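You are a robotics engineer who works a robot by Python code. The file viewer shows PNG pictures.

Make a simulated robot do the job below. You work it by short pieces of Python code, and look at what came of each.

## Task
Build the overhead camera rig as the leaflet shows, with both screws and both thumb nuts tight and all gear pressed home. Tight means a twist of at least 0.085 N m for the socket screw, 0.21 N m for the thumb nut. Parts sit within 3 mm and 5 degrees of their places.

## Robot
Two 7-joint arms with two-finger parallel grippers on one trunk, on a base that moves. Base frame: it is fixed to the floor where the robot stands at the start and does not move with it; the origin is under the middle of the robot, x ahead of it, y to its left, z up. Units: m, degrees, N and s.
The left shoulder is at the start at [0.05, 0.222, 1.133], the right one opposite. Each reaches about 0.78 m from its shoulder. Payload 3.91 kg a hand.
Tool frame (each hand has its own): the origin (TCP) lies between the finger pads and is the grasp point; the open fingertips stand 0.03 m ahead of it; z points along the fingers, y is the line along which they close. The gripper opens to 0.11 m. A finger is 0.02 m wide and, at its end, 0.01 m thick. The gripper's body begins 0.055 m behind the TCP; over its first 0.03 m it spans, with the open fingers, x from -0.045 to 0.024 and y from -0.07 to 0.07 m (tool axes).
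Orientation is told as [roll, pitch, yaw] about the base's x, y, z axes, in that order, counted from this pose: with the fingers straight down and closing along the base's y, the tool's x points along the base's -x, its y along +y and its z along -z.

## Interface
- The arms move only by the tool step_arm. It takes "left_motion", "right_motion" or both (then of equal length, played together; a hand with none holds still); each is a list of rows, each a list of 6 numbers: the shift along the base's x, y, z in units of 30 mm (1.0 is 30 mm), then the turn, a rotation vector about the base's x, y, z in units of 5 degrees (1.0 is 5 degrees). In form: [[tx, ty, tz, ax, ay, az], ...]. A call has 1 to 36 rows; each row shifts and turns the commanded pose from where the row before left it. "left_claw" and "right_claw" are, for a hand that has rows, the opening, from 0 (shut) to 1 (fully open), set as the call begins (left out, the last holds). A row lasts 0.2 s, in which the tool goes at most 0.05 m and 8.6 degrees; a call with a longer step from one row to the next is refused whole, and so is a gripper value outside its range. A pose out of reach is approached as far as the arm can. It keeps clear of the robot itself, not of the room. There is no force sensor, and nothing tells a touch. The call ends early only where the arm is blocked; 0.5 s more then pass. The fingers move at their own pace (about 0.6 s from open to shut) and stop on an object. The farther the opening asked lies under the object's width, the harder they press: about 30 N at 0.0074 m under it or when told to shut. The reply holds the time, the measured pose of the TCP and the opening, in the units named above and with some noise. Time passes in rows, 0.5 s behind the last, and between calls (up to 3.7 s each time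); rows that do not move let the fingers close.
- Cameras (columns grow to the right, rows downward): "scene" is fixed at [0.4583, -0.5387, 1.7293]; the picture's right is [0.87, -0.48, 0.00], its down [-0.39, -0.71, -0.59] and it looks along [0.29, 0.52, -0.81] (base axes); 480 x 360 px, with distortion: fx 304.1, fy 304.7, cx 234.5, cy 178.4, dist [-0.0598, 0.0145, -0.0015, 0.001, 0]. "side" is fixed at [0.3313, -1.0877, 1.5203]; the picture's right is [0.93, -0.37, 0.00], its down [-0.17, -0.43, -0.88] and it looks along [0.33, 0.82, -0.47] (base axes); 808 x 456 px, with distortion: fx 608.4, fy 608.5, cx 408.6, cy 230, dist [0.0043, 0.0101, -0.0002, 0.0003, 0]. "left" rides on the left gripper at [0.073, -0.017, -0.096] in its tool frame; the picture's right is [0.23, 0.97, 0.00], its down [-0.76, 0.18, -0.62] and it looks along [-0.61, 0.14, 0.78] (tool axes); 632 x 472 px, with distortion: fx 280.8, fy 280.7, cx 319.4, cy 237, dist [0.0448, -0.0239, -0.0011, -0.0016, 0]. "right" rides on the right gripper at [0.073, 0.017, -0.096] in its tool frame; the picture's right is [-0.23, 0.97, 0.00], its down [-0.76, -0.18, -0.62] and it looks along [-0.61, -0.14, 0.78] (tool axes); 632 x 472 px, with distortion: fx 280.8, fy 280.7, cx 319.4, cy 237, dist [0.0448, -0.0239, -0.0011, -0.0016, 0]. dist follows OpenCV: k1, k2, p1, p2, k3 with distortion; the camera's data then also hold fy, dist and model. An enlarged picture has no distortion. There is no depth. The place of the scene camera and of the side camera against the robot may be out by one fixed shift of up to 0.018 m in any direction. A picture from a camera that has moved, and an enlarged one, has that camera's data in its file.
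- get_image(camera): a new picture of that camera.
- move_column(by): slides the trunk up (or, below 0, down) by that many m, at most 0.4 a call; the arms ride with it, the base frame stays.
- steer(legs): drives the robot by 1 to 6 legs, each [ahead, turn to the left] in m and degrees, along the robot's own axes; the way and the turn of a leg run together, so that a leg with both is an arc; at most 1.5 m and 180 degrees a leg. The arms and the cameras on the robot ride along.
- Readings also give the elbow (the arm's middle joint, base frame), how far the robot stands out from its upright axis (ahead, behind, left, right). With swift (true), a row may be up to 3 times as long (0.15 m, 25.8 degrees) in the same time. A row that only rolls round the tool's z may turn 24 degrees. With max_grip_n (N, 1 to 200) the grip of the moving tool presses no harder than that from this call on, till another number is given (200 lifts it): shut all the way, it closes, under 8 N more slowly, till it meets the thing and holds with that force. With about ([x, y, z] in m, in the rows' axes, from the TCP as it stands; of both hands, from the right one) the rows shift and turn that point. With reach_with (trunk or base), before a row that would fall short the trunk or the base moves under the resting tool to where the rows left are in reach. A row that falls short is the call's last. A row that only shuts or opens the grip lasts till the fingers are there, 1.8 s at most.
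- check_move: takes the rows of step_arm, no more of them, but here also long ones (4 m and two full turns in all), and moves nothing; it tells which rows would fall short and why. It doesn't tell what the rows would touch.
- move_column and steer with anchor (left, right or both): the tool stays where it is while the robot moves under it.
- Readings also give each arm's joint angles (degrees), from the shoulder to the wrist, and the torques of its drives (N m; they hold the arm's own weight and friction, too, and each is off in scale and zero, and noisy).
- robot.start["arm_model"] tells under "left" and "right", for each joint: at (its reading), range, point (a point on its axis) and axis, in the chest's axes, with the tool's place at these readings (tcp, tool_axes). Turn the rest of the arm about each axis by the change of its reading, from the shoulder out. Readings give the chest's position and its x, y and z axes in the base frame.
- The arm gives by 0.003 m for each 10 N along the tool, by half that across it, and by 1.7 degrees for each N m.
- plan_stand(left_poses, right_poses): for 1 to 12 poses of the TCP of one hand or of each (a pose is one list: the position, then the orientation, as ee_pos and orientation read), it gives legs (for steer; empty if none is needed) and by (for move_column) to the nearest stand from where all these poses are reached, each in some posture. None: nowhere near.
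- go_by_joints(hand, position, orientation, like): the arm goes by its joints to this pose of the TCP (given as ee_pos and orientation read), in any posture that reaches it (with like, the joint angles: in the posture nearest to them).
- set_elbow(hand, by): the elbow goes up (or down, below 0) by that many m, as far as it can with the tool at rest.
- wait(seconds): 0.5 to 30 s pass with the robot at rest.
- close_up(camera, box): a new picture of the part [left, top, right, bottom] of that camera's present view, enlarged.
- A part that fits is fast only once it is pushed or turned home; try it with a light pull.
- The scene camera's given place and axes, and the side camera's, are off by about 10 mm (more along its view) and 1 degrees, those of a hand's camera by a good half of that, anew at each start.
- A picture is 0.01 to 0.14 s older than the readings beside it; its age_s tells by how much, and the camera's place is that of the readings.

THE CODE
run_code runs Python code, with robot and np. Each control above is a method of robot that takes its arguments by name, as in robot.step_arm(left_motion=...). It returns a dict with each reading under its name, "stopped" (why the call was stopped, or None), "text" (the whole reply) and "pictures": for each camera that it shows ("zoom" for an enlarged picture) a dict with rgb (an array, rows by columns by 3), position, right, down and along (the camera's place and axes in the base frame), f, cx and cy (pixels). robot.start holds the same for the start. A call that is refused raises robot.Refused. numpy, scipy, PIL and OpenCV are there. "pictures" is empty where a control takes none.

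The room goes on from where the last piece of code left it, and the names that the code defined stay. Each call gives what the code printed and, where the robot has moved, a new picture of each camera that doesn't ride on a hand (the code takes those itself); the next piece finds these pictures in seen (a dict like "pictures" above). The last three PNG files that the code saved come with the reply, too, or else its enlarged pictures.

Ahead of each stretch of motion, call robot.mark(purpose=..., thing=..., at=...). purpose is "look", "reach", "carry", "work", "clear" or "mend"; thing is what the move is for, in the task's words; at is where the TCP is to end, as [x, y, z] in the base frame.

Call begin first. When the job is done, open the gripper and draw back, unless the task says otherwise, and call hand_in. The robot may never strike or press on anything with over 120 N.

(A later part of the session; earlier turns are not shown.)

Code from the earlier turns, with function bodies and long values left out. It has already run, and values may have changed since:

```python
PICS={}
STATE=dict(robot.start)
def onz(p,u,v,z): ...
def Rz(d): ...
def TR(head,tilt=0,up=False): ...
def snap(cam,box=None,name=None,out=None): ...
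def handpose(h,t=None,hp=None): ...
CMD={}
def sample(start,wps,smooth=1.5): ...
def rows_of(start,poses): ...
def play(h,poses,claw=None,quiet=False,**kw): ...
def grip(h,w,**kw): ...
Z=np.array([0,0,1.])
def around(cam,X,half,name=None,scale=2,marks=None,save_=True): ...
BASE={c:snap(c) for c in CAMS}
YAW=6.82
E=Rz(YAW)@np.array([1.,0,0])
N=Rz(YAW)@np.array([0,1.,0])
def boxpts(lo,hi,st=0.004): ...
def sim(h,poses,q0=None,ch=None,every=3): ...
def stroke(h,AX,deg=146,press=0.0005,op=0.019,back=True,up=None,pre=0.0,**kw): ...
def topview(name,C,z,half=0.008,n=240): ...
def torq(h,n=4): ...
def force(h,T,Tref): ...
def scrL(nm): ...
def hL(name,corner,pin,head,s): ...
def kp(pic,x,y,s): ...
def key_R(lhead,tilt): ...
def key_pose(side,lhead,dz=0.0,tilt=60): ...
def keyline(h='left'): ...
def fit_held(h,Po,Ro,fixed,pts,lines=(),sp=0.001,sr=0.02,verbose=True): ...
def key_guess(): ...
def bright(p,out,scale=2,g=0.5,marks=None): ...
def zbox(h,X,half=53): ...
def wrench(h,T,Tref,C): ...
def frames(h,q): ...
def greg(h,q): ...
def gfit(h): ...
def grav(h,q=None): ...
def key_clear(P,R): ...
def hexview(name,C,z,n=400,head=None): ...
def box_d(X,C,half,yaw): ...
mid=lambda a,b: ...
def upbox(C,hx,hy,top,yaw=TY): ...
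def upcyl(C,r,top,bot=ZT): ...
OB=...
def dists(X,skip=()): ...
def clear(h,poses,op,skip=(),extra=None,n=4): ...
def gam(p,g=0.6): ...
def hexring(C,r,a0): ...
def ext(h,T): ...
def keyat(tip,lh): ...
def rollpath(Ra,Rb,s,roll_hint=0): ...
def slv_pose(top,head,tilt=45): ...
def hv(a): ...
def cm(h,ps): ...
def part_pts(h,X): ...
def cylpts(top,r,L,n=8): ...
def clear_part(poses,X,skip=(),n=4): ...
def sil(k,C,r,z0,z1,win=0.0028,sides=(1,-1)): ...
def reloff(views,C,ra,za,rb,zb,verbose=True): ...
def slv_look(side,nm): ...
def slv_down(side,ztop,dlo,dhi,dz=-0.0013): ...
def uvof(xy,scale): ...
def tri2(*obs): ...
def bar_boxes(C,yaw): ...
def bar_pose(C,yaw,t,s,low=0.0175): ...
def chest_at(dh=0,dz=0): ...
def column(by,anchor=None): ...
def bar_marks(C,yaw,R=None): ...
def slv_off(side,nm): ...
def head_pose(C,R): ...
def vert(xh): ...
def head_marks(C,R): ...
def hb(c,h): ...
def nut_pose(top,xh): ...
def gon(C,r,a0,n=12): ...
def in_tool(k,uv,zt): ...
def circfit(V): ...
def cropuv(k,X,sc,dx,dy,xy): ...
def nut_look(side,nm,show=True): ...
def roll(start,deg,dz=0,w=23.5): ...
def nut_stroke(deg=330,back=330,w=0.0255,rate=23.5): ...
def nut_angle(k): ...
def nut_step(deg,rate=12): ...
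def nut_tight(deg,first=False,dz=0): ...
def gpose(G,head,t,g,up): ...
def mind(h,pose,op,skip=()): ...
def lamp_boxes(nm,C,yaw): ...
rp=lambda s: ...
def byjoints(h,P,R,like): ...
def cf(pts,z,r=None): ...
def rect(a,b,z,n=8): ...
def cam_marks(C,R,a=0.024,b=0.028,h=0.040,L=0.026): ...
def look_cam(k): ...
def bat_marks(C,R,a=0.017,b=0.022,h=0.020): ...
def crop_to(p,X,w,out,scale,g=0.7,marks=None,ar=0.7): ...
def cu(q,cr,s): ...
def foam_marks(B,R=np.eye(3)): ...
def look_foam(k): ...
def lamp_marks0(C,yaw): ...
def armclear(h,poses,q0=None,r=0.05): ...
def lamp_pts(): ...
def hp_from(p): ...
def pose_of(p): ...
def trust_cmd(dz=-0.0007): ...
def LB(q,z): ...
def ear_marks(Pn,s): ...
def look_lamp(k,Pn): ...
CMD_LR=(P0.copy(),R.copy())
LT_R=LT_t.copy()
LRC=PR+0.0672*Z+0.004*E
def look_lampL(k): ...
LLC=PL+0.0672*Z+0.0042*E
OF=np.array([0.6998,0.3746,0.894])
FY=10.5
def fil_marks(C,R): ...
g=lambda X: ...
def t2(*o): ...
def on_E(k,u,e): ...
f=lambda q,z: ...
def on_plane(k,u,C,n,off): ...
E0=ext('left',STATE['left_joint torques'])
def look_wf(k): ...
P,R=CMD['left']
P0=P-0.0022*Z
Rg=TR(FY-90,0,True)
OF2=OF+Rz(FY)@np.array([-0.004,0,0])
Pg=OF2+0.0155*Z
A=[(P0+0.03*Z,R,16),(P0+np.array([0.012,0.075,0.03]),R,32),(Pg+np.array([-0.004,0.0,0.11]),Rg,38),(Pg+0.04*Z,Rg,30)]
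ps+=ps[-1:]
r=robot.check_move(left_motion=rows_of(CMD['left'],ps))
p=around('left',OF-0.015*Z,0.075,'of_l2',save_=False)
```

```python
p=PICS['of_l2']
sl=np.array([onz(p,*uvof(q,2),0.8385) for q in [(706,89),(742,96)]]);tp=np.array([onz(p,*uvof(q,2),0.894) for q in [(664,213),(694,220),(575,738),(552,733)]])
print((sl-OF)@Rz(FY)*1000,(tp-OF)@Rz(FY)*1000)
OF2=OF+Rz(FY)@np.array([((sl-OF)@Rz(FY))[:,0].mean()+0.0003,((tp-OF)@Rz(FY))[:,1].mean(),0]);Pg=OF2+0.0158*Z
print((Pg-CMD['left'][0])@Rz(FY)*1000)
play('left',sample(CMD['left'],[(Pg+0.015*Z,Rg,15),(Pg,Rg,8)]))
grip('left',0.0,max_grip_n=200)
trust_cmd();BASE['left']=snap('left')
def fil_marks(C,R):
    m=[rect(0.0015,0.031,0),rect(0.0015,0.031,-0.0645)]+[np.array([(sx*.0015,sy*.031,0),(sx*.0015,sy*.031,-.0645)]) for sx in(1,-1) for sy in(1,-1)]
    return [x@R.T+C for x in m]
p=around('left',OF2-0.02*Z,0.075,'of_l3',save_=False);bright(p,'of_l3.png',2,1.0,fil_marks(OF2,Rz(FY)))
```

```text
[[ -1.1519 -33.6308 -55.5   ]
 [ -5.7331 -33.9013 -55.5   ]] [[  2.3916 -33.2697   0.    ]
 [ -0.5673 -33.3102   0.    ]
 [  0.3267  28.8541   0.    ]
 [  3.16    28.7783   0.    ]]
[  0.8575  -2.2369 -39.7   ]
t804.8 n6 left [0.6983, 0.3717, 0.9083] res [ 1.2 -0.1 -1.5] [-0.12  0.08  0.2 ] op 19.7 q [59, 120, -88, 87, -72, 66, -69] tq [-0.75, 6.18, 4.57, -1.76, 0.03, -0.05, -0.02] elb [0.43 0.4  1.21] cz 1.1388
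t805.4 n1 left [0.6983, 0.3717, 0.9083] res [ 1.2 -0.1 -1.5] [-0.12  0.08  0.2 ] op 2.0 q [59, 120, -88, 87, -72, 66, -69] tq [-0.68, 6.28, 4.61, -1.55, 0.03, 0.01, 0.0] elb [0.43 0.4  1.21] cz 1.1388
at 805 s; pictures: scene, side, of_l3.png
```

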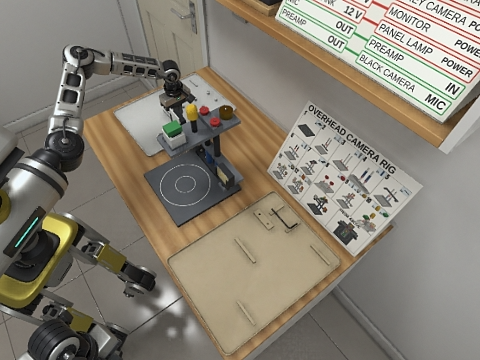

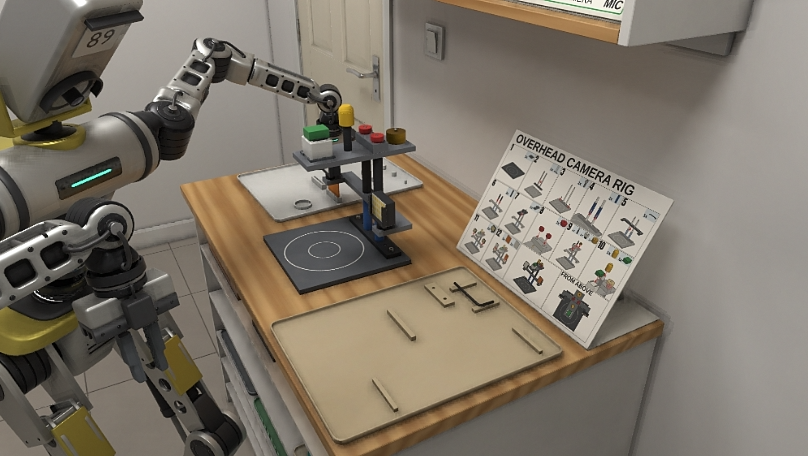

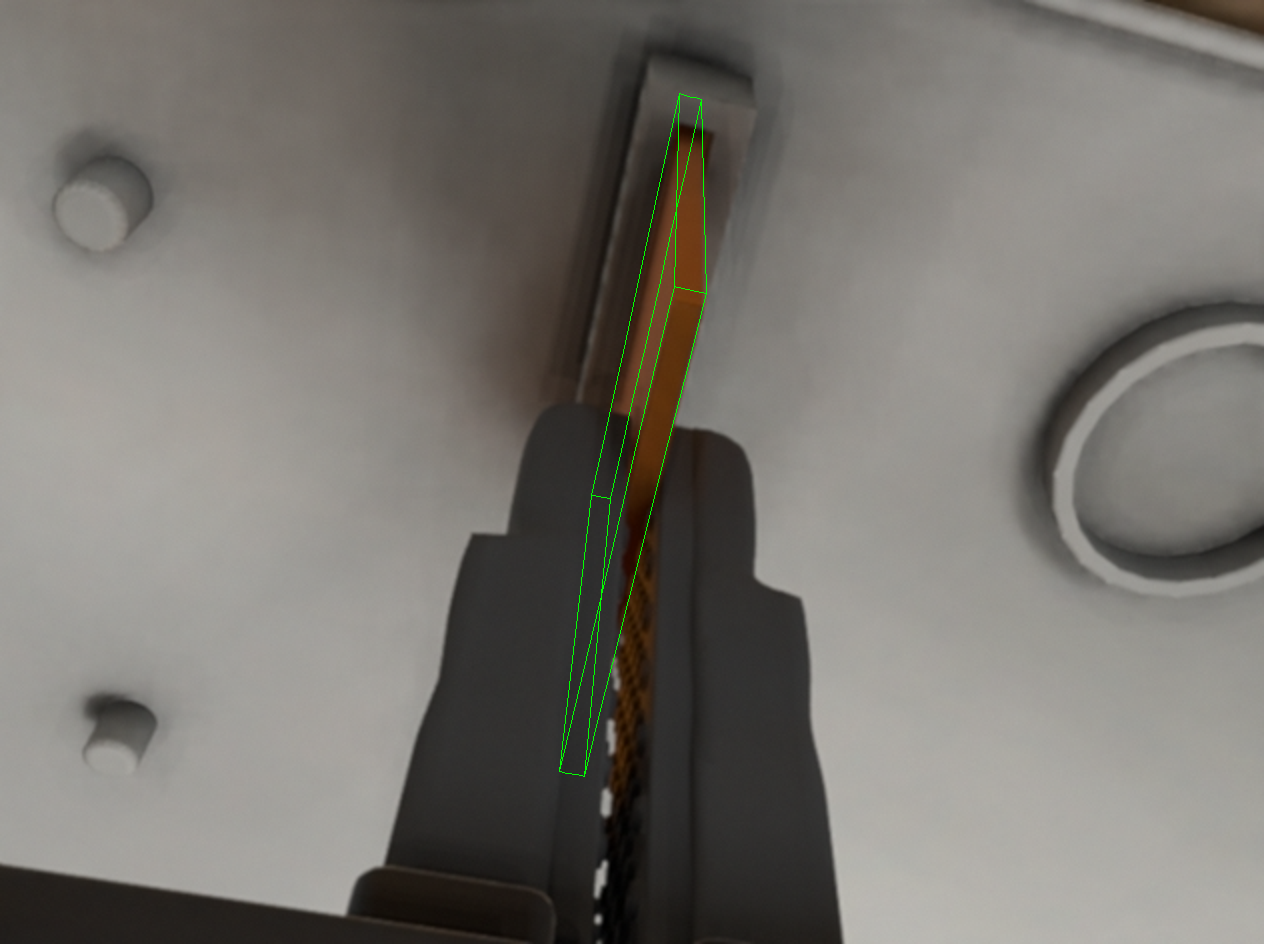

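```python
Pt,Rt=handpose('left');FT_t=(OF2-Pt)@Rt;print(FT_t*1000)
OB.pop('orange')
Rh=CMD_LR[1];Ph=CMD_LR[0]+Rh@LT_R-0.0137*E+(0.0645+0.006)*Z-Rh@FT_t;print(Ph,(Ph-LRC)@Rz(YAW))
P,R=CMD['left']
Bm=[(P+0.022*Z,R,10),(P+np.array([-0.004,0.0,0.15]),R,38),(np.array([0.655,0.28,1.17]),Rh,42),(np.array([0.605,0.17,1.222]),Rh,42),(np.array([0.61,0.03,1.222]),Rh,42),(Ph+np.array([-0.012,0,0.06]),Rh,40),(Ph+0.016*Z,Rh,28),(Ph,Rh,8)]
ps=sample(CMD['left'],Bm);ps+=ps[-1:]
FP=boxpts((-.0015,-.031,-.0645),(.0015,.031,0),0.004)
sim('left',ps,every=4);armclear('left',ps);ex=FP@Rz(FY).T@Rt+FT_t
m=clear('left',ps[4:-4],0.003,extra=ex,n=6)
r=robot.check_move(left_motion=rows_of(CMD['left'],ps));print(r['text'],len(ps))
if m>0.012 and 'every row is in reach' in r['text']:
    robot.mark(purpose="carry", thing="orange filter", at=[float(x) for x in Ph-0.053*Z])
    play('left',ps)
    trust_cmd();BASE['left']=snap('left')
    Pt,Rt=handpose('left');Fw=Pt+Rt@FT_t;print((Fw-LRC)@Rz(YAW)*1000)
    p=around('left',LRC-0.0137*E-0.02*N,0.02,'of_hz',save_=False);bright(p,'of_hz.png',2,0.6)
    p=around('scene',LRC+0.02*Z,0.04,'of_hc',save_=False);crc=crop_to(p,LRC-0.0137*E+0.01*Z,80,'of_hc.png',7,0.6,ar=0.9)
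    p=around('side',LRC+0.02*Z,0.04,'of_hs',save_=False);crs=crop_to(p,LRC-0.0137*E+0.005*Z,80,'of_hs.png',7,0.6,ar=0.9)
```

```text
[ 0.   0.  15.1]
[ 0.6834 -0.0353  1.0915] [-0.0149  0.0002  0.0859]
0 [ 59. 121. -87.  87. -72.  67. -70.] err 0.0 elb [0.43 0.4  1.21] wr [0.7  0.37 1.1 ]
4 [ 57. 126. -72.  87. -70.  82. -70.] err 0.0 elb [0.41 0.4  1.23] wr [0.69 0.37 1.2 ]
8 [ 49. 131. -45.  92. -64. 100. -62.] err 0.0 elb [0.4  0.39 1.27] wr [0.67 0.31 1.33]
12 [ 35. 135. -17. 101. -48. 105. -40.] err 0.0 elb [0.4  0.36 1.32] wr [0.61 0.18 1.41]
16 [  4. 141.   7.  97. -38.  92. -26.] err 0.0 elb [0.45 0.26 1.37] wr [0.62 0.02 1.4 ]
20 [-18. 141.  10.  91. -41.  77. -27.] err 0.0 elb [0.51 0.19 1.36] wr [ 0.68 -0.04  1.31]
24 [-20. 140.   9.  93. -42.  73. -27.] err 0.0 elb [0.52 0.19 1.35] wr [ 0.68 -0.04  1.28]
arm clear 78.9 wfil@0
clear: bat 22.6@11, lampL 30.0@3, lampR 30.4@16, camera 34.3@12, lampRr 35.9@16, wfil 36.7@3
every row is in reach 25
t810.7 n25 left [0.6837, -0.0355, 1.091] res [ 0.3 -0.2 -0.5] [-0.14  0.29  0.18] op 2.0 q [-22, 133, 18, 93, -50, 79, -21] tq [9.22, 5.91, 3.87, -2.94, -0.09, -0.06, -0.04] elb [0.54 0.21 1.32] cz 1.1387
[-14.85   0.2   70.1 ]
of_hc.png (139, 133, 299, 277)
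of_hs.png (287, 203, 447, 347)
at 811 s; pictures: scene, side, of_hz.png, of_hc.png, of_hs.png
```

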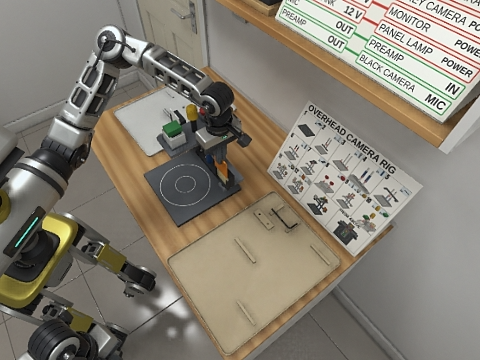

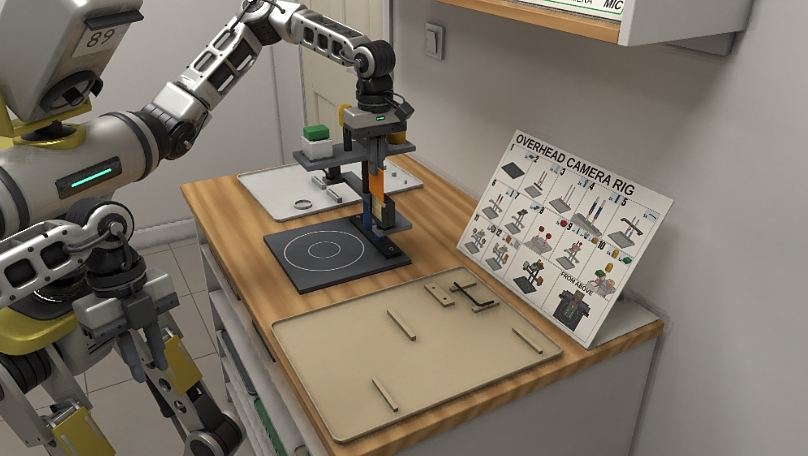

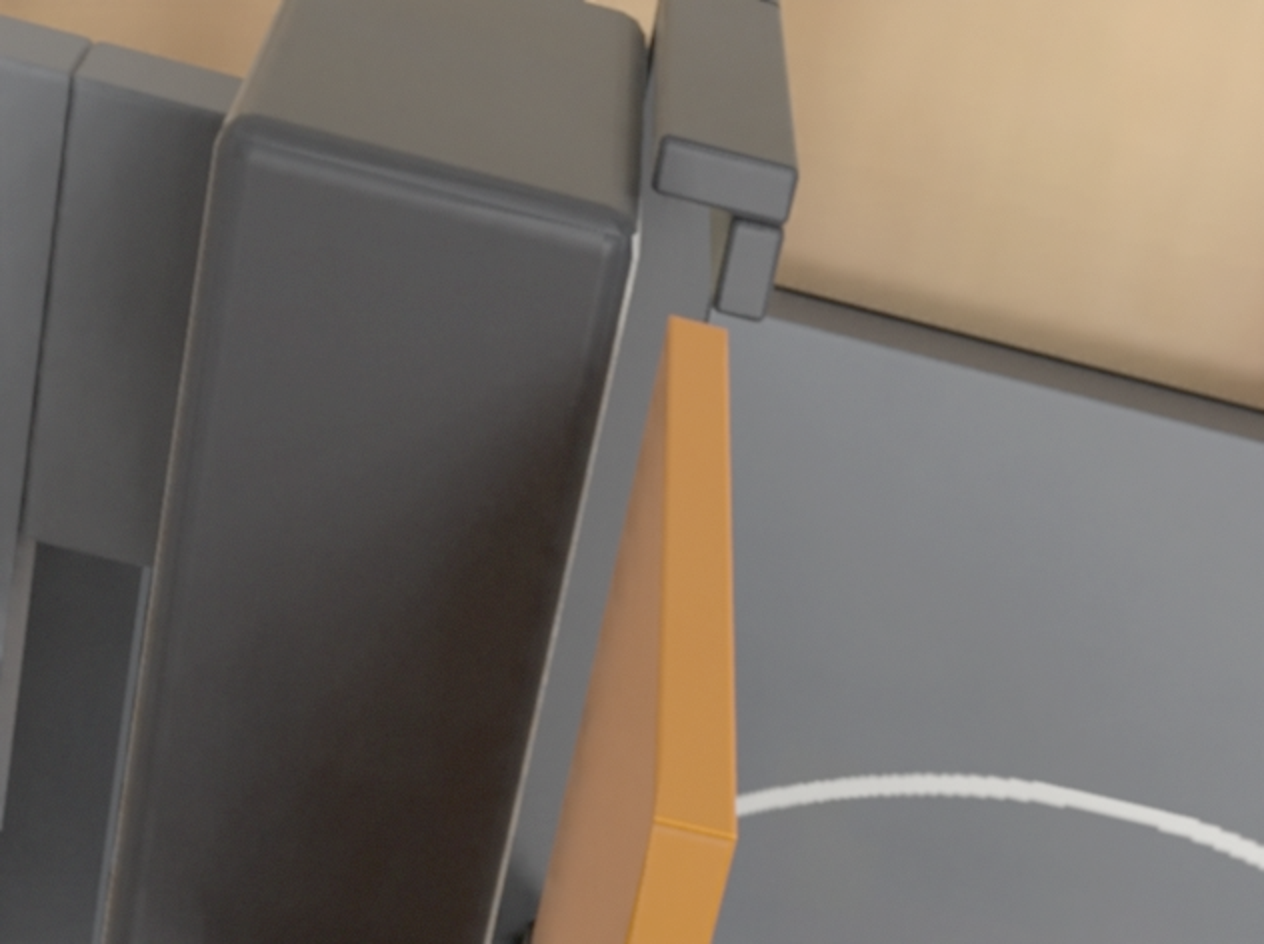

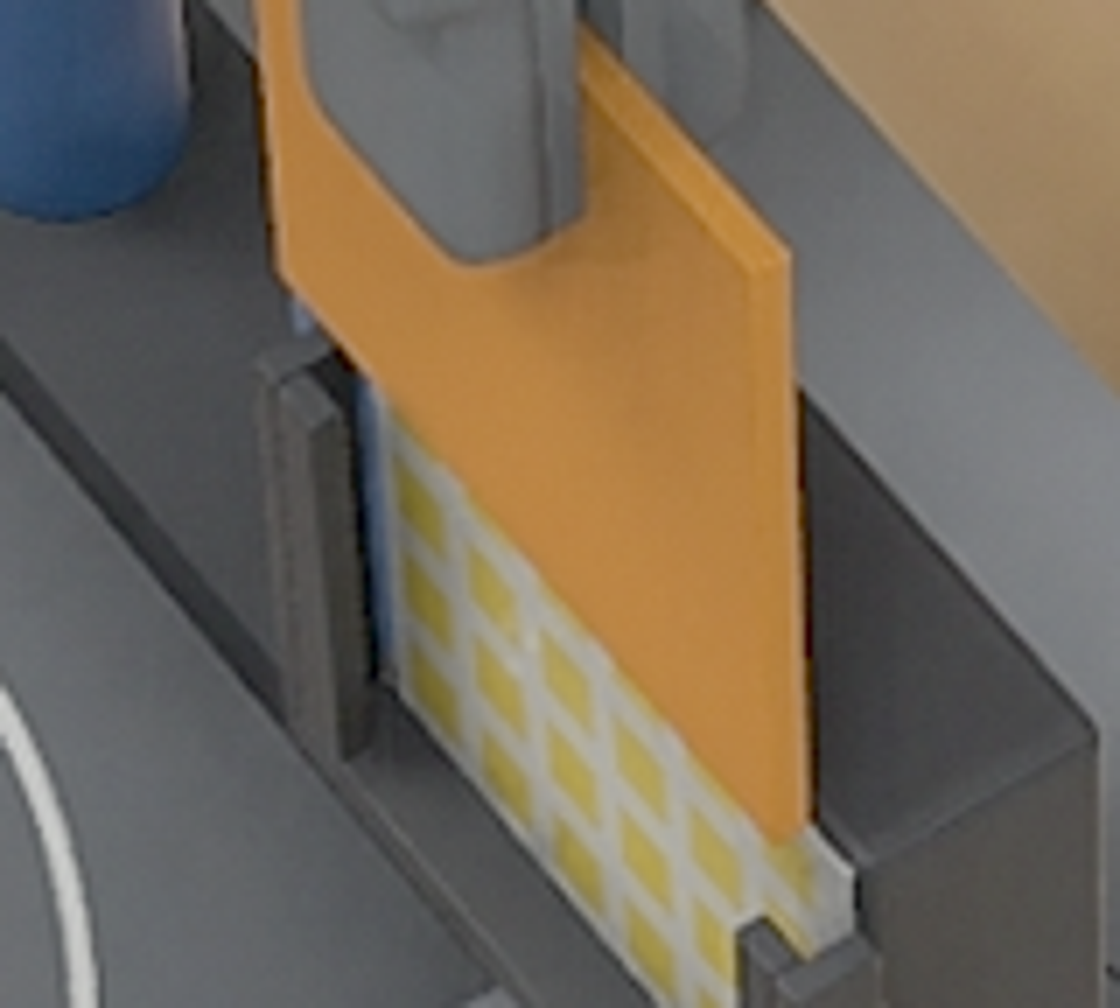

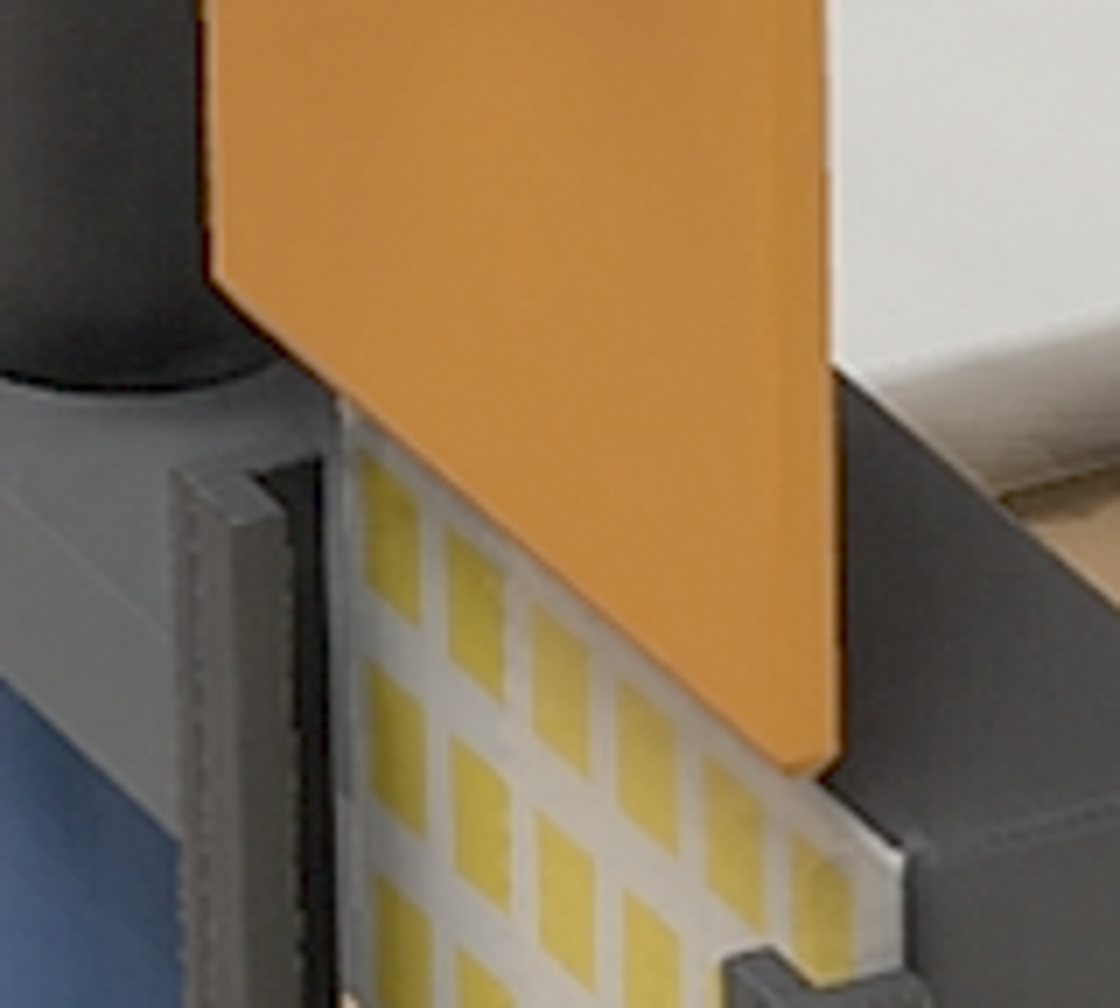

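```python
import inspect
f=lambda q,z:(onz(PICS['of_hz'],*uvof(q,2),LRC[2]+z)-LRC)@Rz(YAW)*1000
try:
    print('fil near bottom rear',f((671,316),0.0056),'front',f((727,330),0.0056))
    print('fil near top',f((655,820),0.0056+0.0645),f((736,837),0.0056+0.0645))
    print('LED',f((637,235),-0.0005))
    print('lip',f((733,220),-0.006),f((717,311),-0.006))
    print('wall',f((655,192),-0.006),f((783,224),-0.006))
except Exception as e:
    print(e)
print(CMD['left'])
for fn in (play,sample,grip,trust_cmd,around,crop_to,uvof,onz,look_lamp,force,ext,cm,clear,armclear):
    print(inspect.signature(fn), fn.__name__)
print(list(PICS.keys())[-20:])
```

```text
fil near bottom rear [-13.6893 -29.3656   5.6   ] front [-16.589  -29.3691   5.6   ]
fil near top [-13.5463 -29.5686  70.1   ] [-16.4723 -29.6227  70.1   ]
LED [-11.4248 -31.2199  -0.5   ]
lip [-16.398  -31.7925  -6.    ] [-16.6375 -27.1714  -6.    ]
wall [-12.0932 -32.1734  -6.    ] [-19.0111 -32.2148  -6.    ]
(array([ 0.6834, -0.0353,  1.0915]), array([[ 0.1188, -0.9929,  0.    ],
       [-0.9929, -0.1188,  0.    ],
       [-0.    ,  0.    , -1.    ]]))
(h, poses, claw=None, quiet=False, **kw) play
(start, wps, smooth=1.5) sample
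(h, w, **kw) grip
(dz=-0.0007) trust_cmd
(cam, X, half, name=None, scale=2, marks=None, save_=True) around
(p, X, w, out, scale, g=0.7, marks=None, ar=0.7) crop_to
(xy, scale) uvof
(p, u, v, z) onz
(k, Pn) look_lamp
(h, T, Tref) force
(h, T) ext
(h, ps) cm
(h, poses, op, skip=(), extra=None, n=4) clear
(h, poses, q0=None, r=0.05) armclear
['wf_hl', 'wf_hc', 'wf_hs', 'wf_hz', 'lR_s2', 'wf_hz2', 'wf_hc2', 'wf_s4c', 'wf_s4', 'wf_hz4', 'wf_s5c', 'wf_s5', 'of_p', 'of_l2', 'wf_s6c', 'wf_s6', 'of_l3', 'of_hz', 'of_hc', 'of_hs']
at 811 s; pictures: none, as the robot has not moved
```

```python
from PIL import Image
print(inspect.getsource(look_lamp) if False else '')
for k in ['of_hz','wf_hz2','wf_hz']:
    p=PICS[k]; print(k,p['rgb'].shape,p['position'],p['f'],p['cx'],p['cy'])
def sv(k,name,scale=2,g=0.7):
    im=PICS[k]['rgb'].astype(float)/255
    im=(im**g*255).astype(np.uint8)
    Image.fromarray(im).resize((im.shape[1]*scale,im.shape[0]*scale),Image.BICUBIC).save(name)
sv('of_hz','a.png'); sv('wf_hz2','b.png')
```

```text
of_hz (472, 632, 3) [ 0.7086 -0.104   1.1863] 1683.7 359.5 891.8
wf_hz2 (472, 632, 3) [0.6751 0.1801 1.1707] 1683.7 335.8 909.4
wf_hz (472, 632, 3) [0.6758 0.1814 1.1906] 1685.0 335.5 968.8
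at 811 s; pictures: a.png, b.png
```

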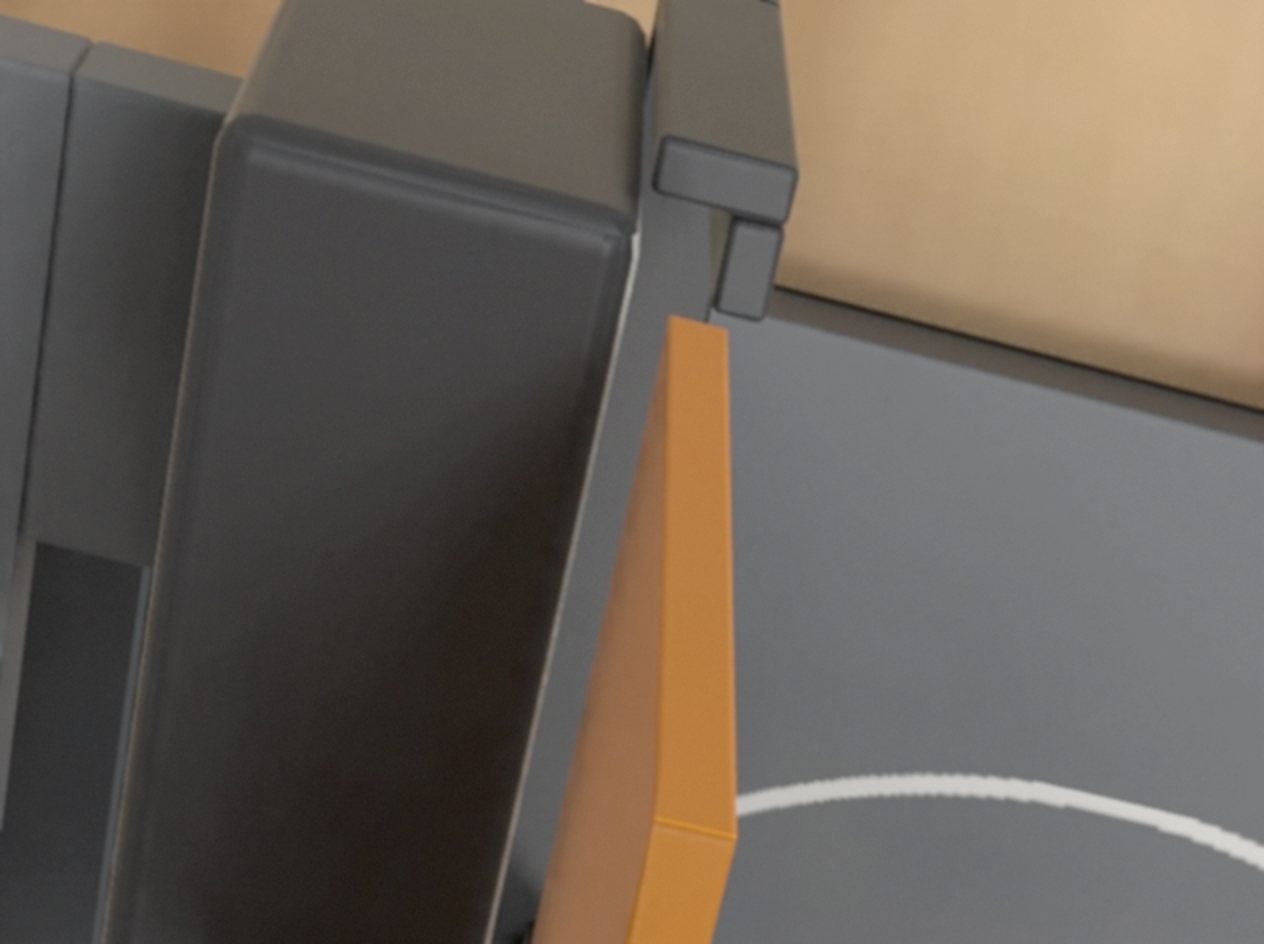

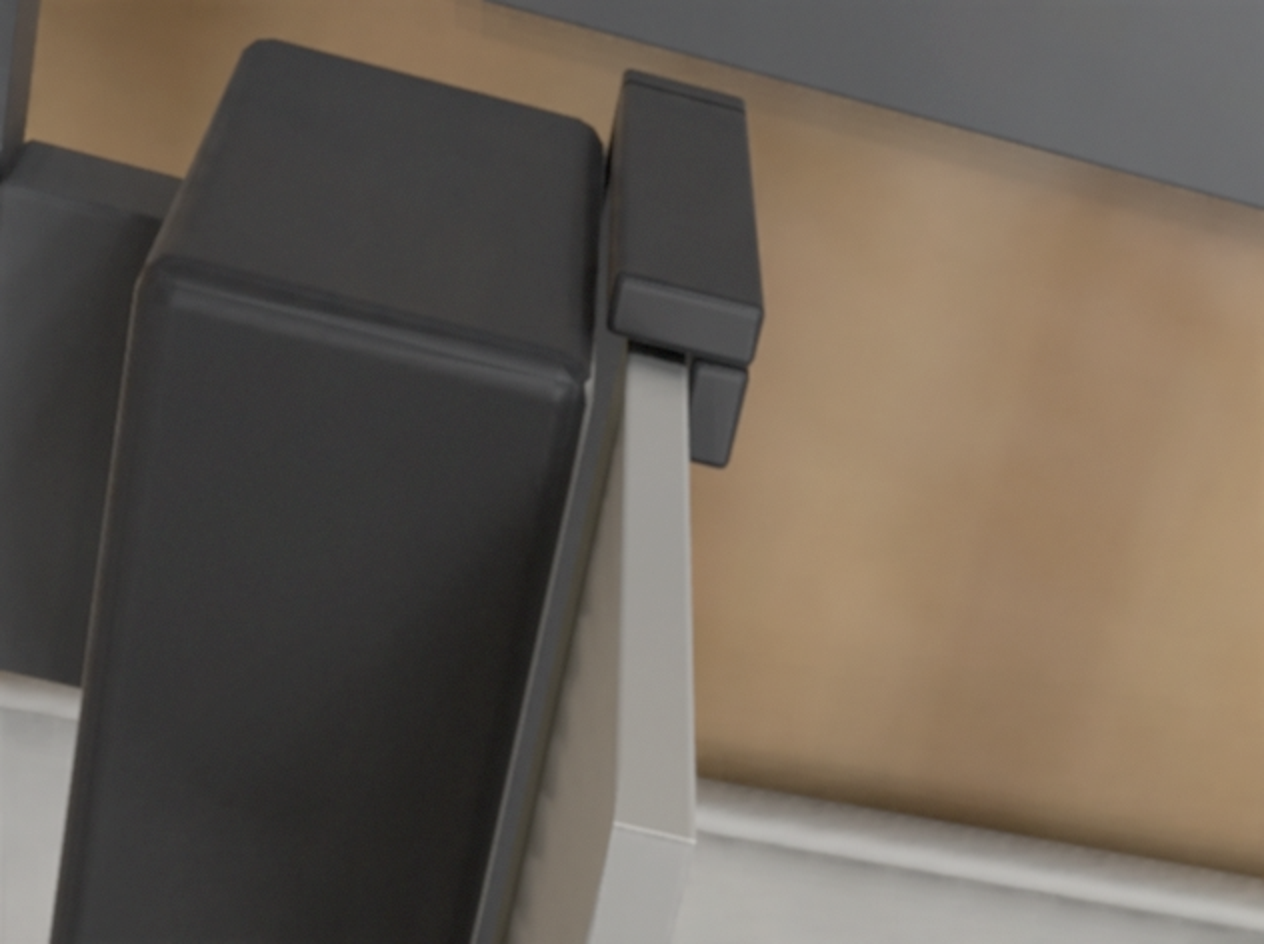

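```python
P0,R0=CMD['left']
E0=ext('left',STATE['left_joint torques'])
P1=P0+E*0.0011-N*0.0010
robot.mark(purpose='carry',thing='orange filter',at=[float(x) for x in P1-Z*0.0515])
poses=[(P1-Z*d,R0) for d in (0.002,0.0045,0.007,0.0095)]
r=play('left',poses)
print(force('left',ext('left',STATE['left_joint torques']),E0))
trust_cmd(); BASE['left']=snap('left')
X=LRC+E*(-0.014)+N*(-0.025)+Z*(-0.002)
around('left',X,50,name='of_hz2',save_=False)
sv('of_hz2','a.png')
```

```text
t811.8 n4 left [0.6848, -0.036, 1.082] res [0.2 0.2 0. ] [ 0.14  0.33 97.  ] op 2.0 q [-24, 133, 18, 94, -51, 78, -21] tq [8.99, 5.8, 3.97, -2.89, -0.05, -0.06, 0.02] elb [0.54 0.2  1.32] cz 1.1387
force of the hand [-0.1 -0.2 -0.3]
[-0.1078 -0.1741 -0.334 ]
at 812 s; pictures: scene, side, a.png
```

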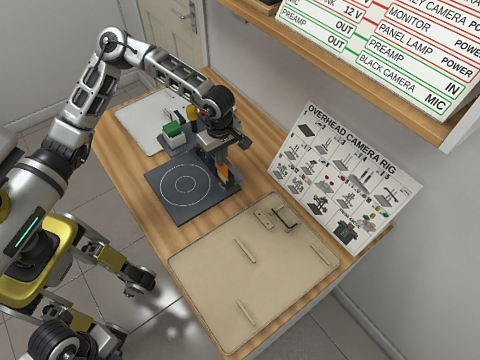

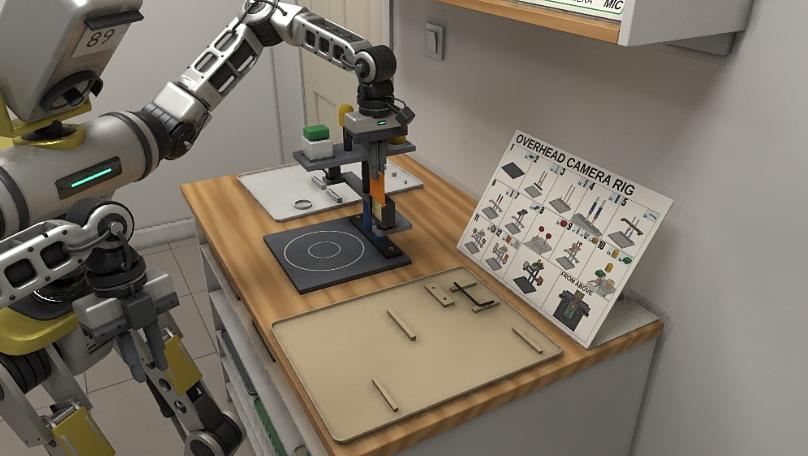

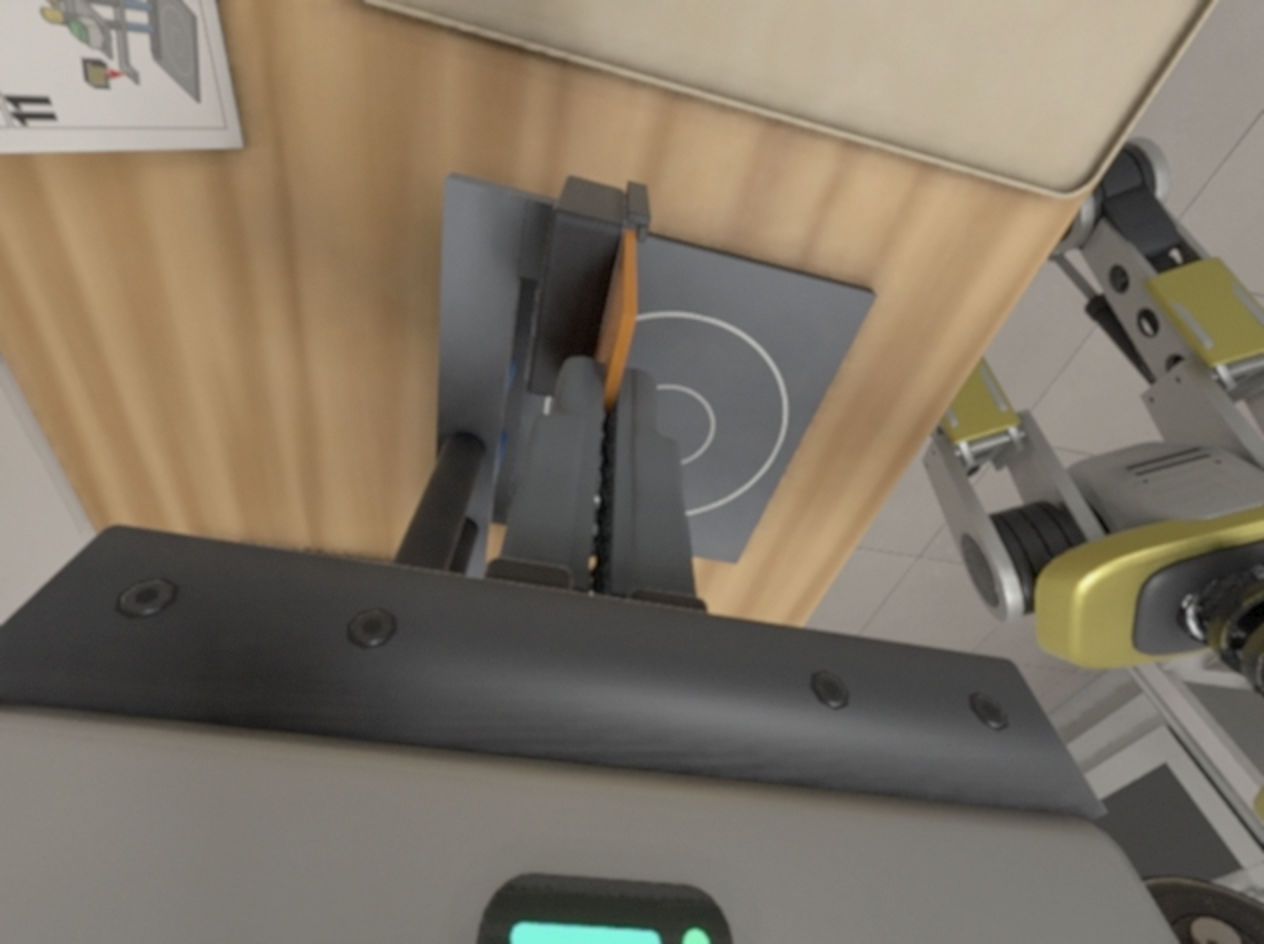

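```python
around('left',X,0.03,name='of_hz2',save_=False)
sv('of_hz2','a.png')
p=PICS['of_hz2']; print(p['f'])
```

```text
1699.4
at 812 s; pictures: a.png
```

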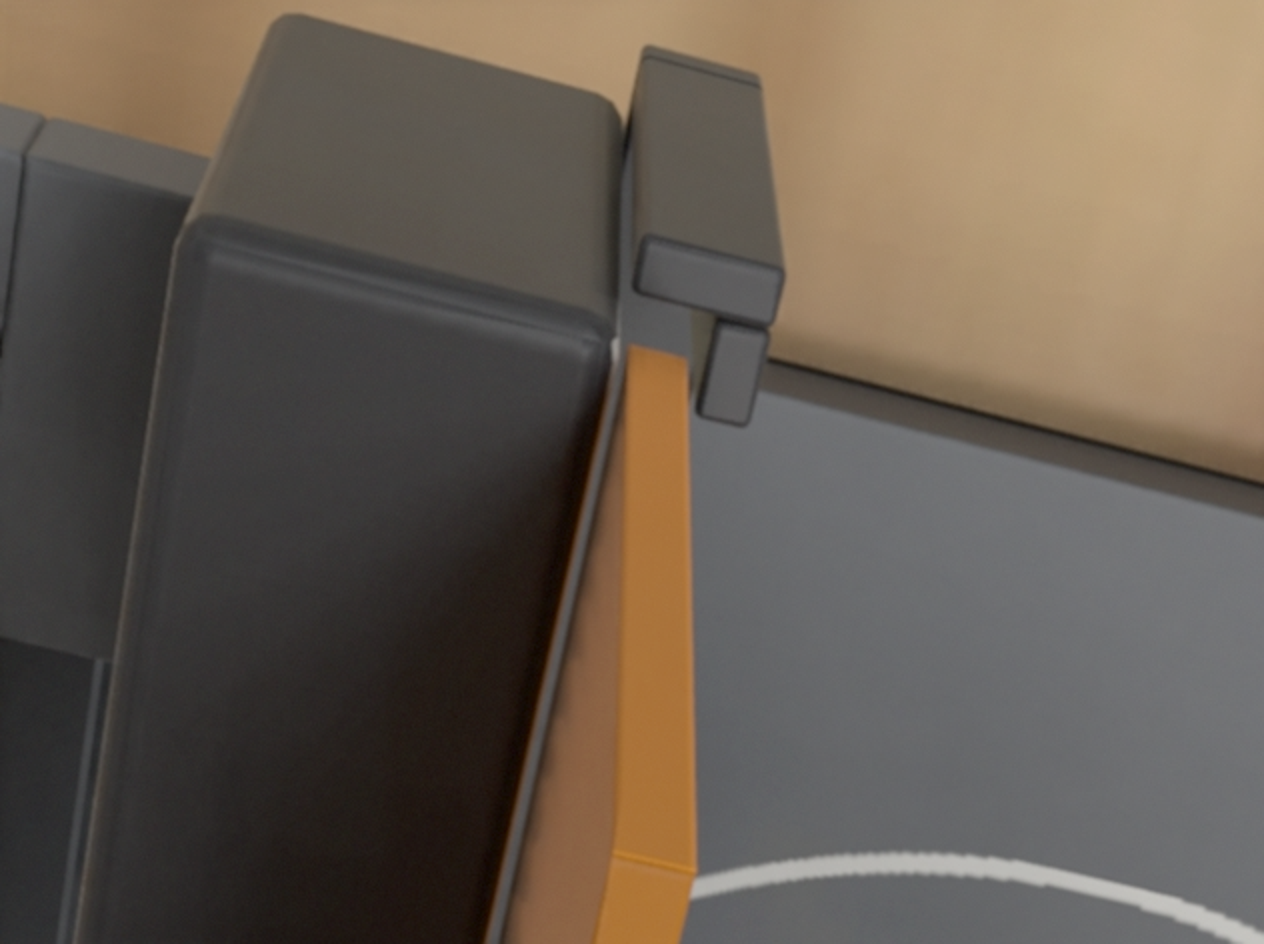

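```python
P2,R0=CMD['left']
P2=P2-E*0.0002-N*0.0003
r=play('left',[(P2-Z*d,R0) for d in (0.0025,0.005,0.008)])
F=force('left',ext('left',STATE['left_joint torques']),E0)
if np.linalg.norm(F)<3.5:
    r=play('left',[(P2-Z*d,R0) for d in (0.012,0.018,0.024,0.030,0.035,0.038,0.040)])
    F=force('left',ext('left',STATE['left_joint torques']),E0)
trust_cmd(); BASE['left']=snap('left')
around('left',X,0.04,name='of_hz3',save_=False)
sv('of_hz3','a.png')
around('side',LRC-Z*0.01,0.07,name='of_s3',save_=False); sv('of_s3','b.png')
```

```text
t812.8 n3 left [0.6849, -0.036, 1.0736] res [ 0.4  0.5 -0.4] [ 0.14  0.33 97.  ] op 2.0 q [-24, 133, 18, 94, -52, 76, -21] tq [8.61, 5.93, 3.9, -2.78, -0.06, -0.02, 0.01] elb [0.54 0.21 1.32] cz 1.1387
force of the hand [-0.1 -0.1 -0.9]
t814.6 n7 left [0.6837, -0.037, 1.0411] res [-0.8 -0.5 -0.9] [-0.02  0.32 97.  ] op 2.0 q [-27, 132, 16, 97, -54, 72, -19] tq [8.66, 5.43, 3.38, -3.0, -0.09, 0.48, -0.05] elb [0.55 0.21 1.31] cz 1.1387
force of the hand [-0.4  2.3  0. ]
at 815 s; pictures: scene, side, a.png, b.png
```

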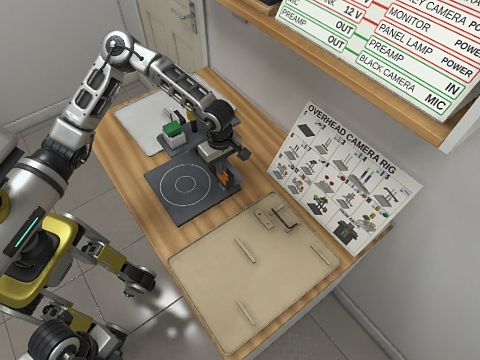

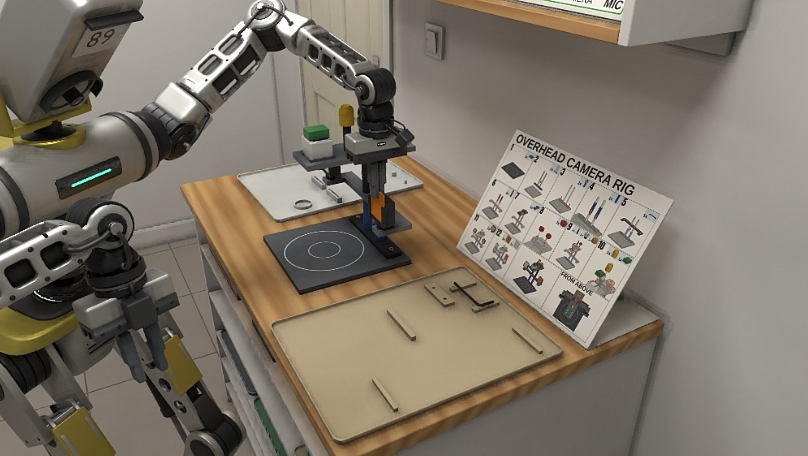

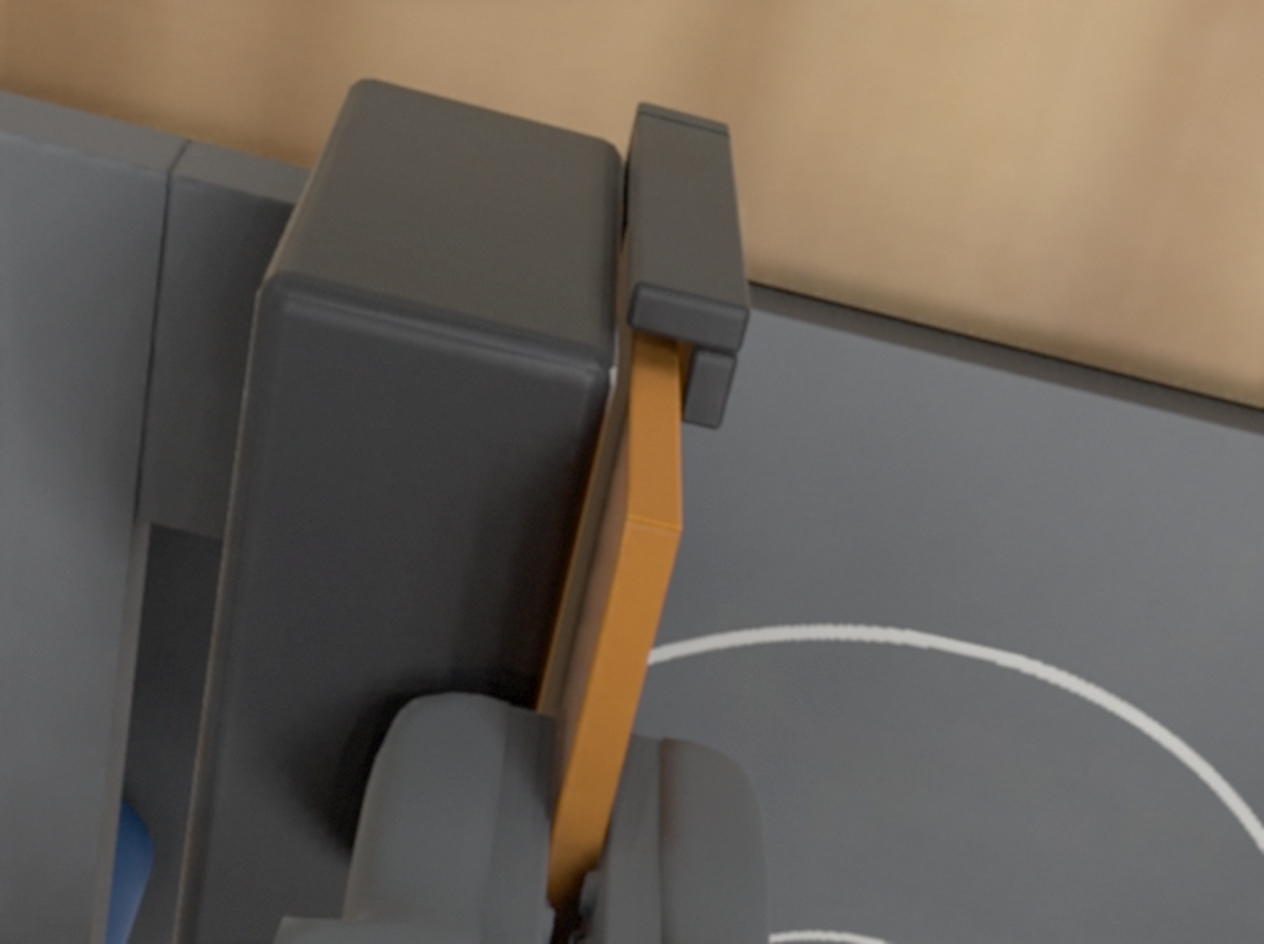

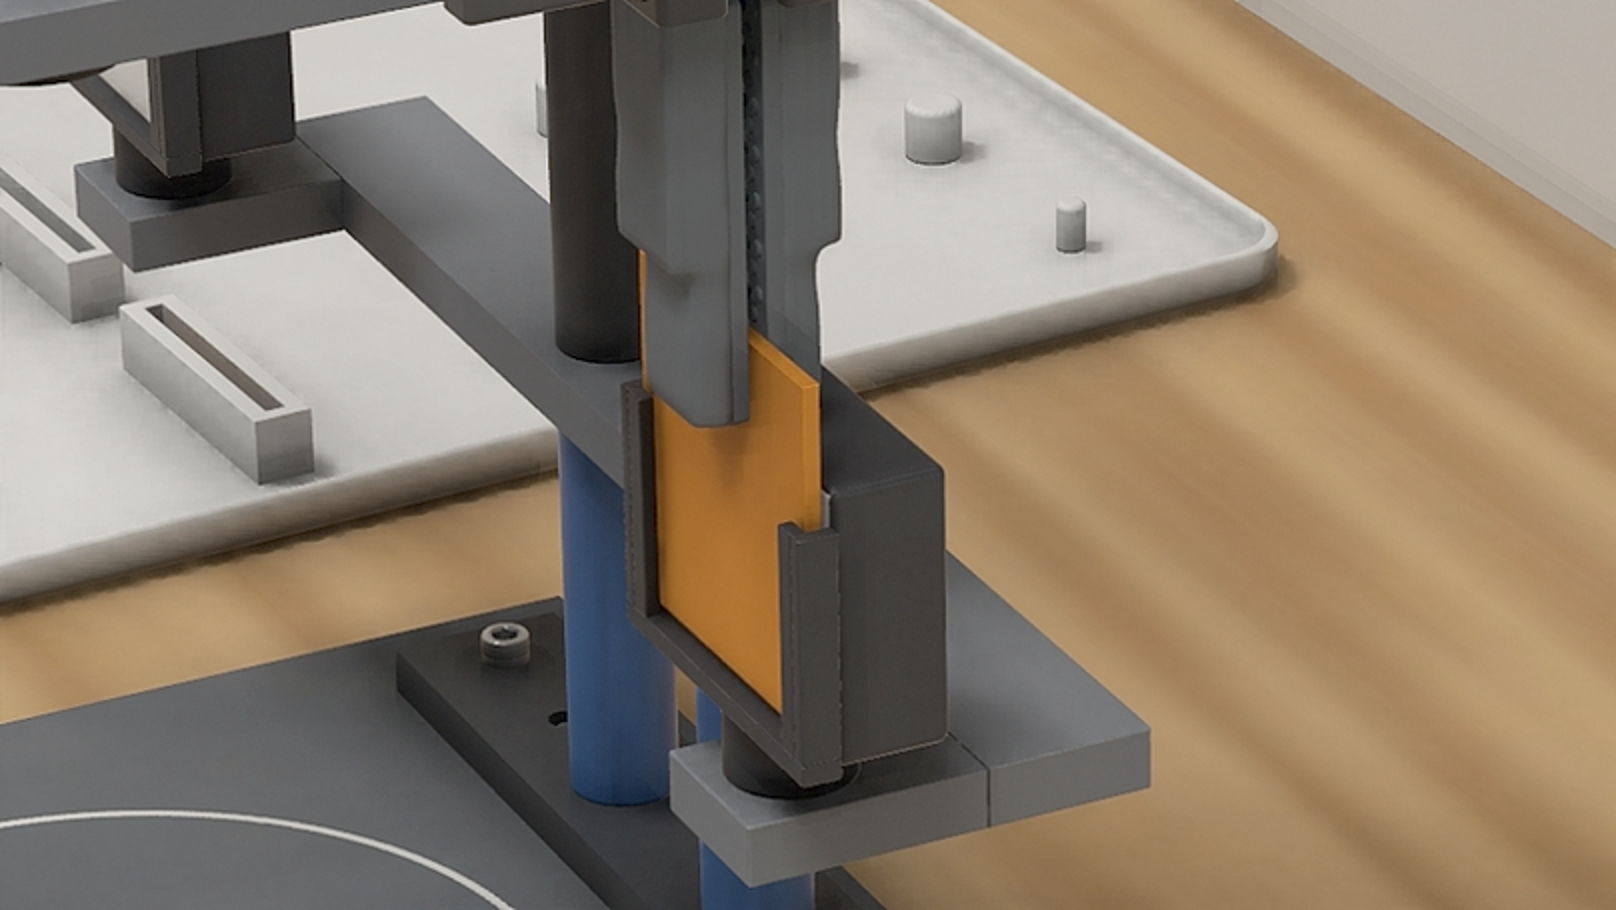

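```python
P3,R0=CMD['left']
robot.mark(purpose='work',thing='orange filter',at=[float(x) for x in P3-Z*0.003])
r=play('left',[(P3-Z*d,R0) for d in (0.002,0.0045,0.007)])
F=force('left',ext('left',STATE['left_joint torques']),E0)
around('side',LRC-Z*0.01,0.07,name='of_s4',save_=False); sv('of_s4','b.png')
```

```text
t815.5 n3 left [0.6838, -0.0359, 1.0397] res [-0.7  0.6  4.7] [-0.08  0.07 97.1 ] op 2.0 q [-27, 132, 16, 97, -54, 71, -19] tq [4.3, 4.91, 1.39, -1.16, -0.21, -0.15, 0.02] elb [0.55 0.2  1.31] cz 1.1393
force of the hand [  0.9  -0.4 -12.1]
at 816 s; pictures: scene, side, b.png
```

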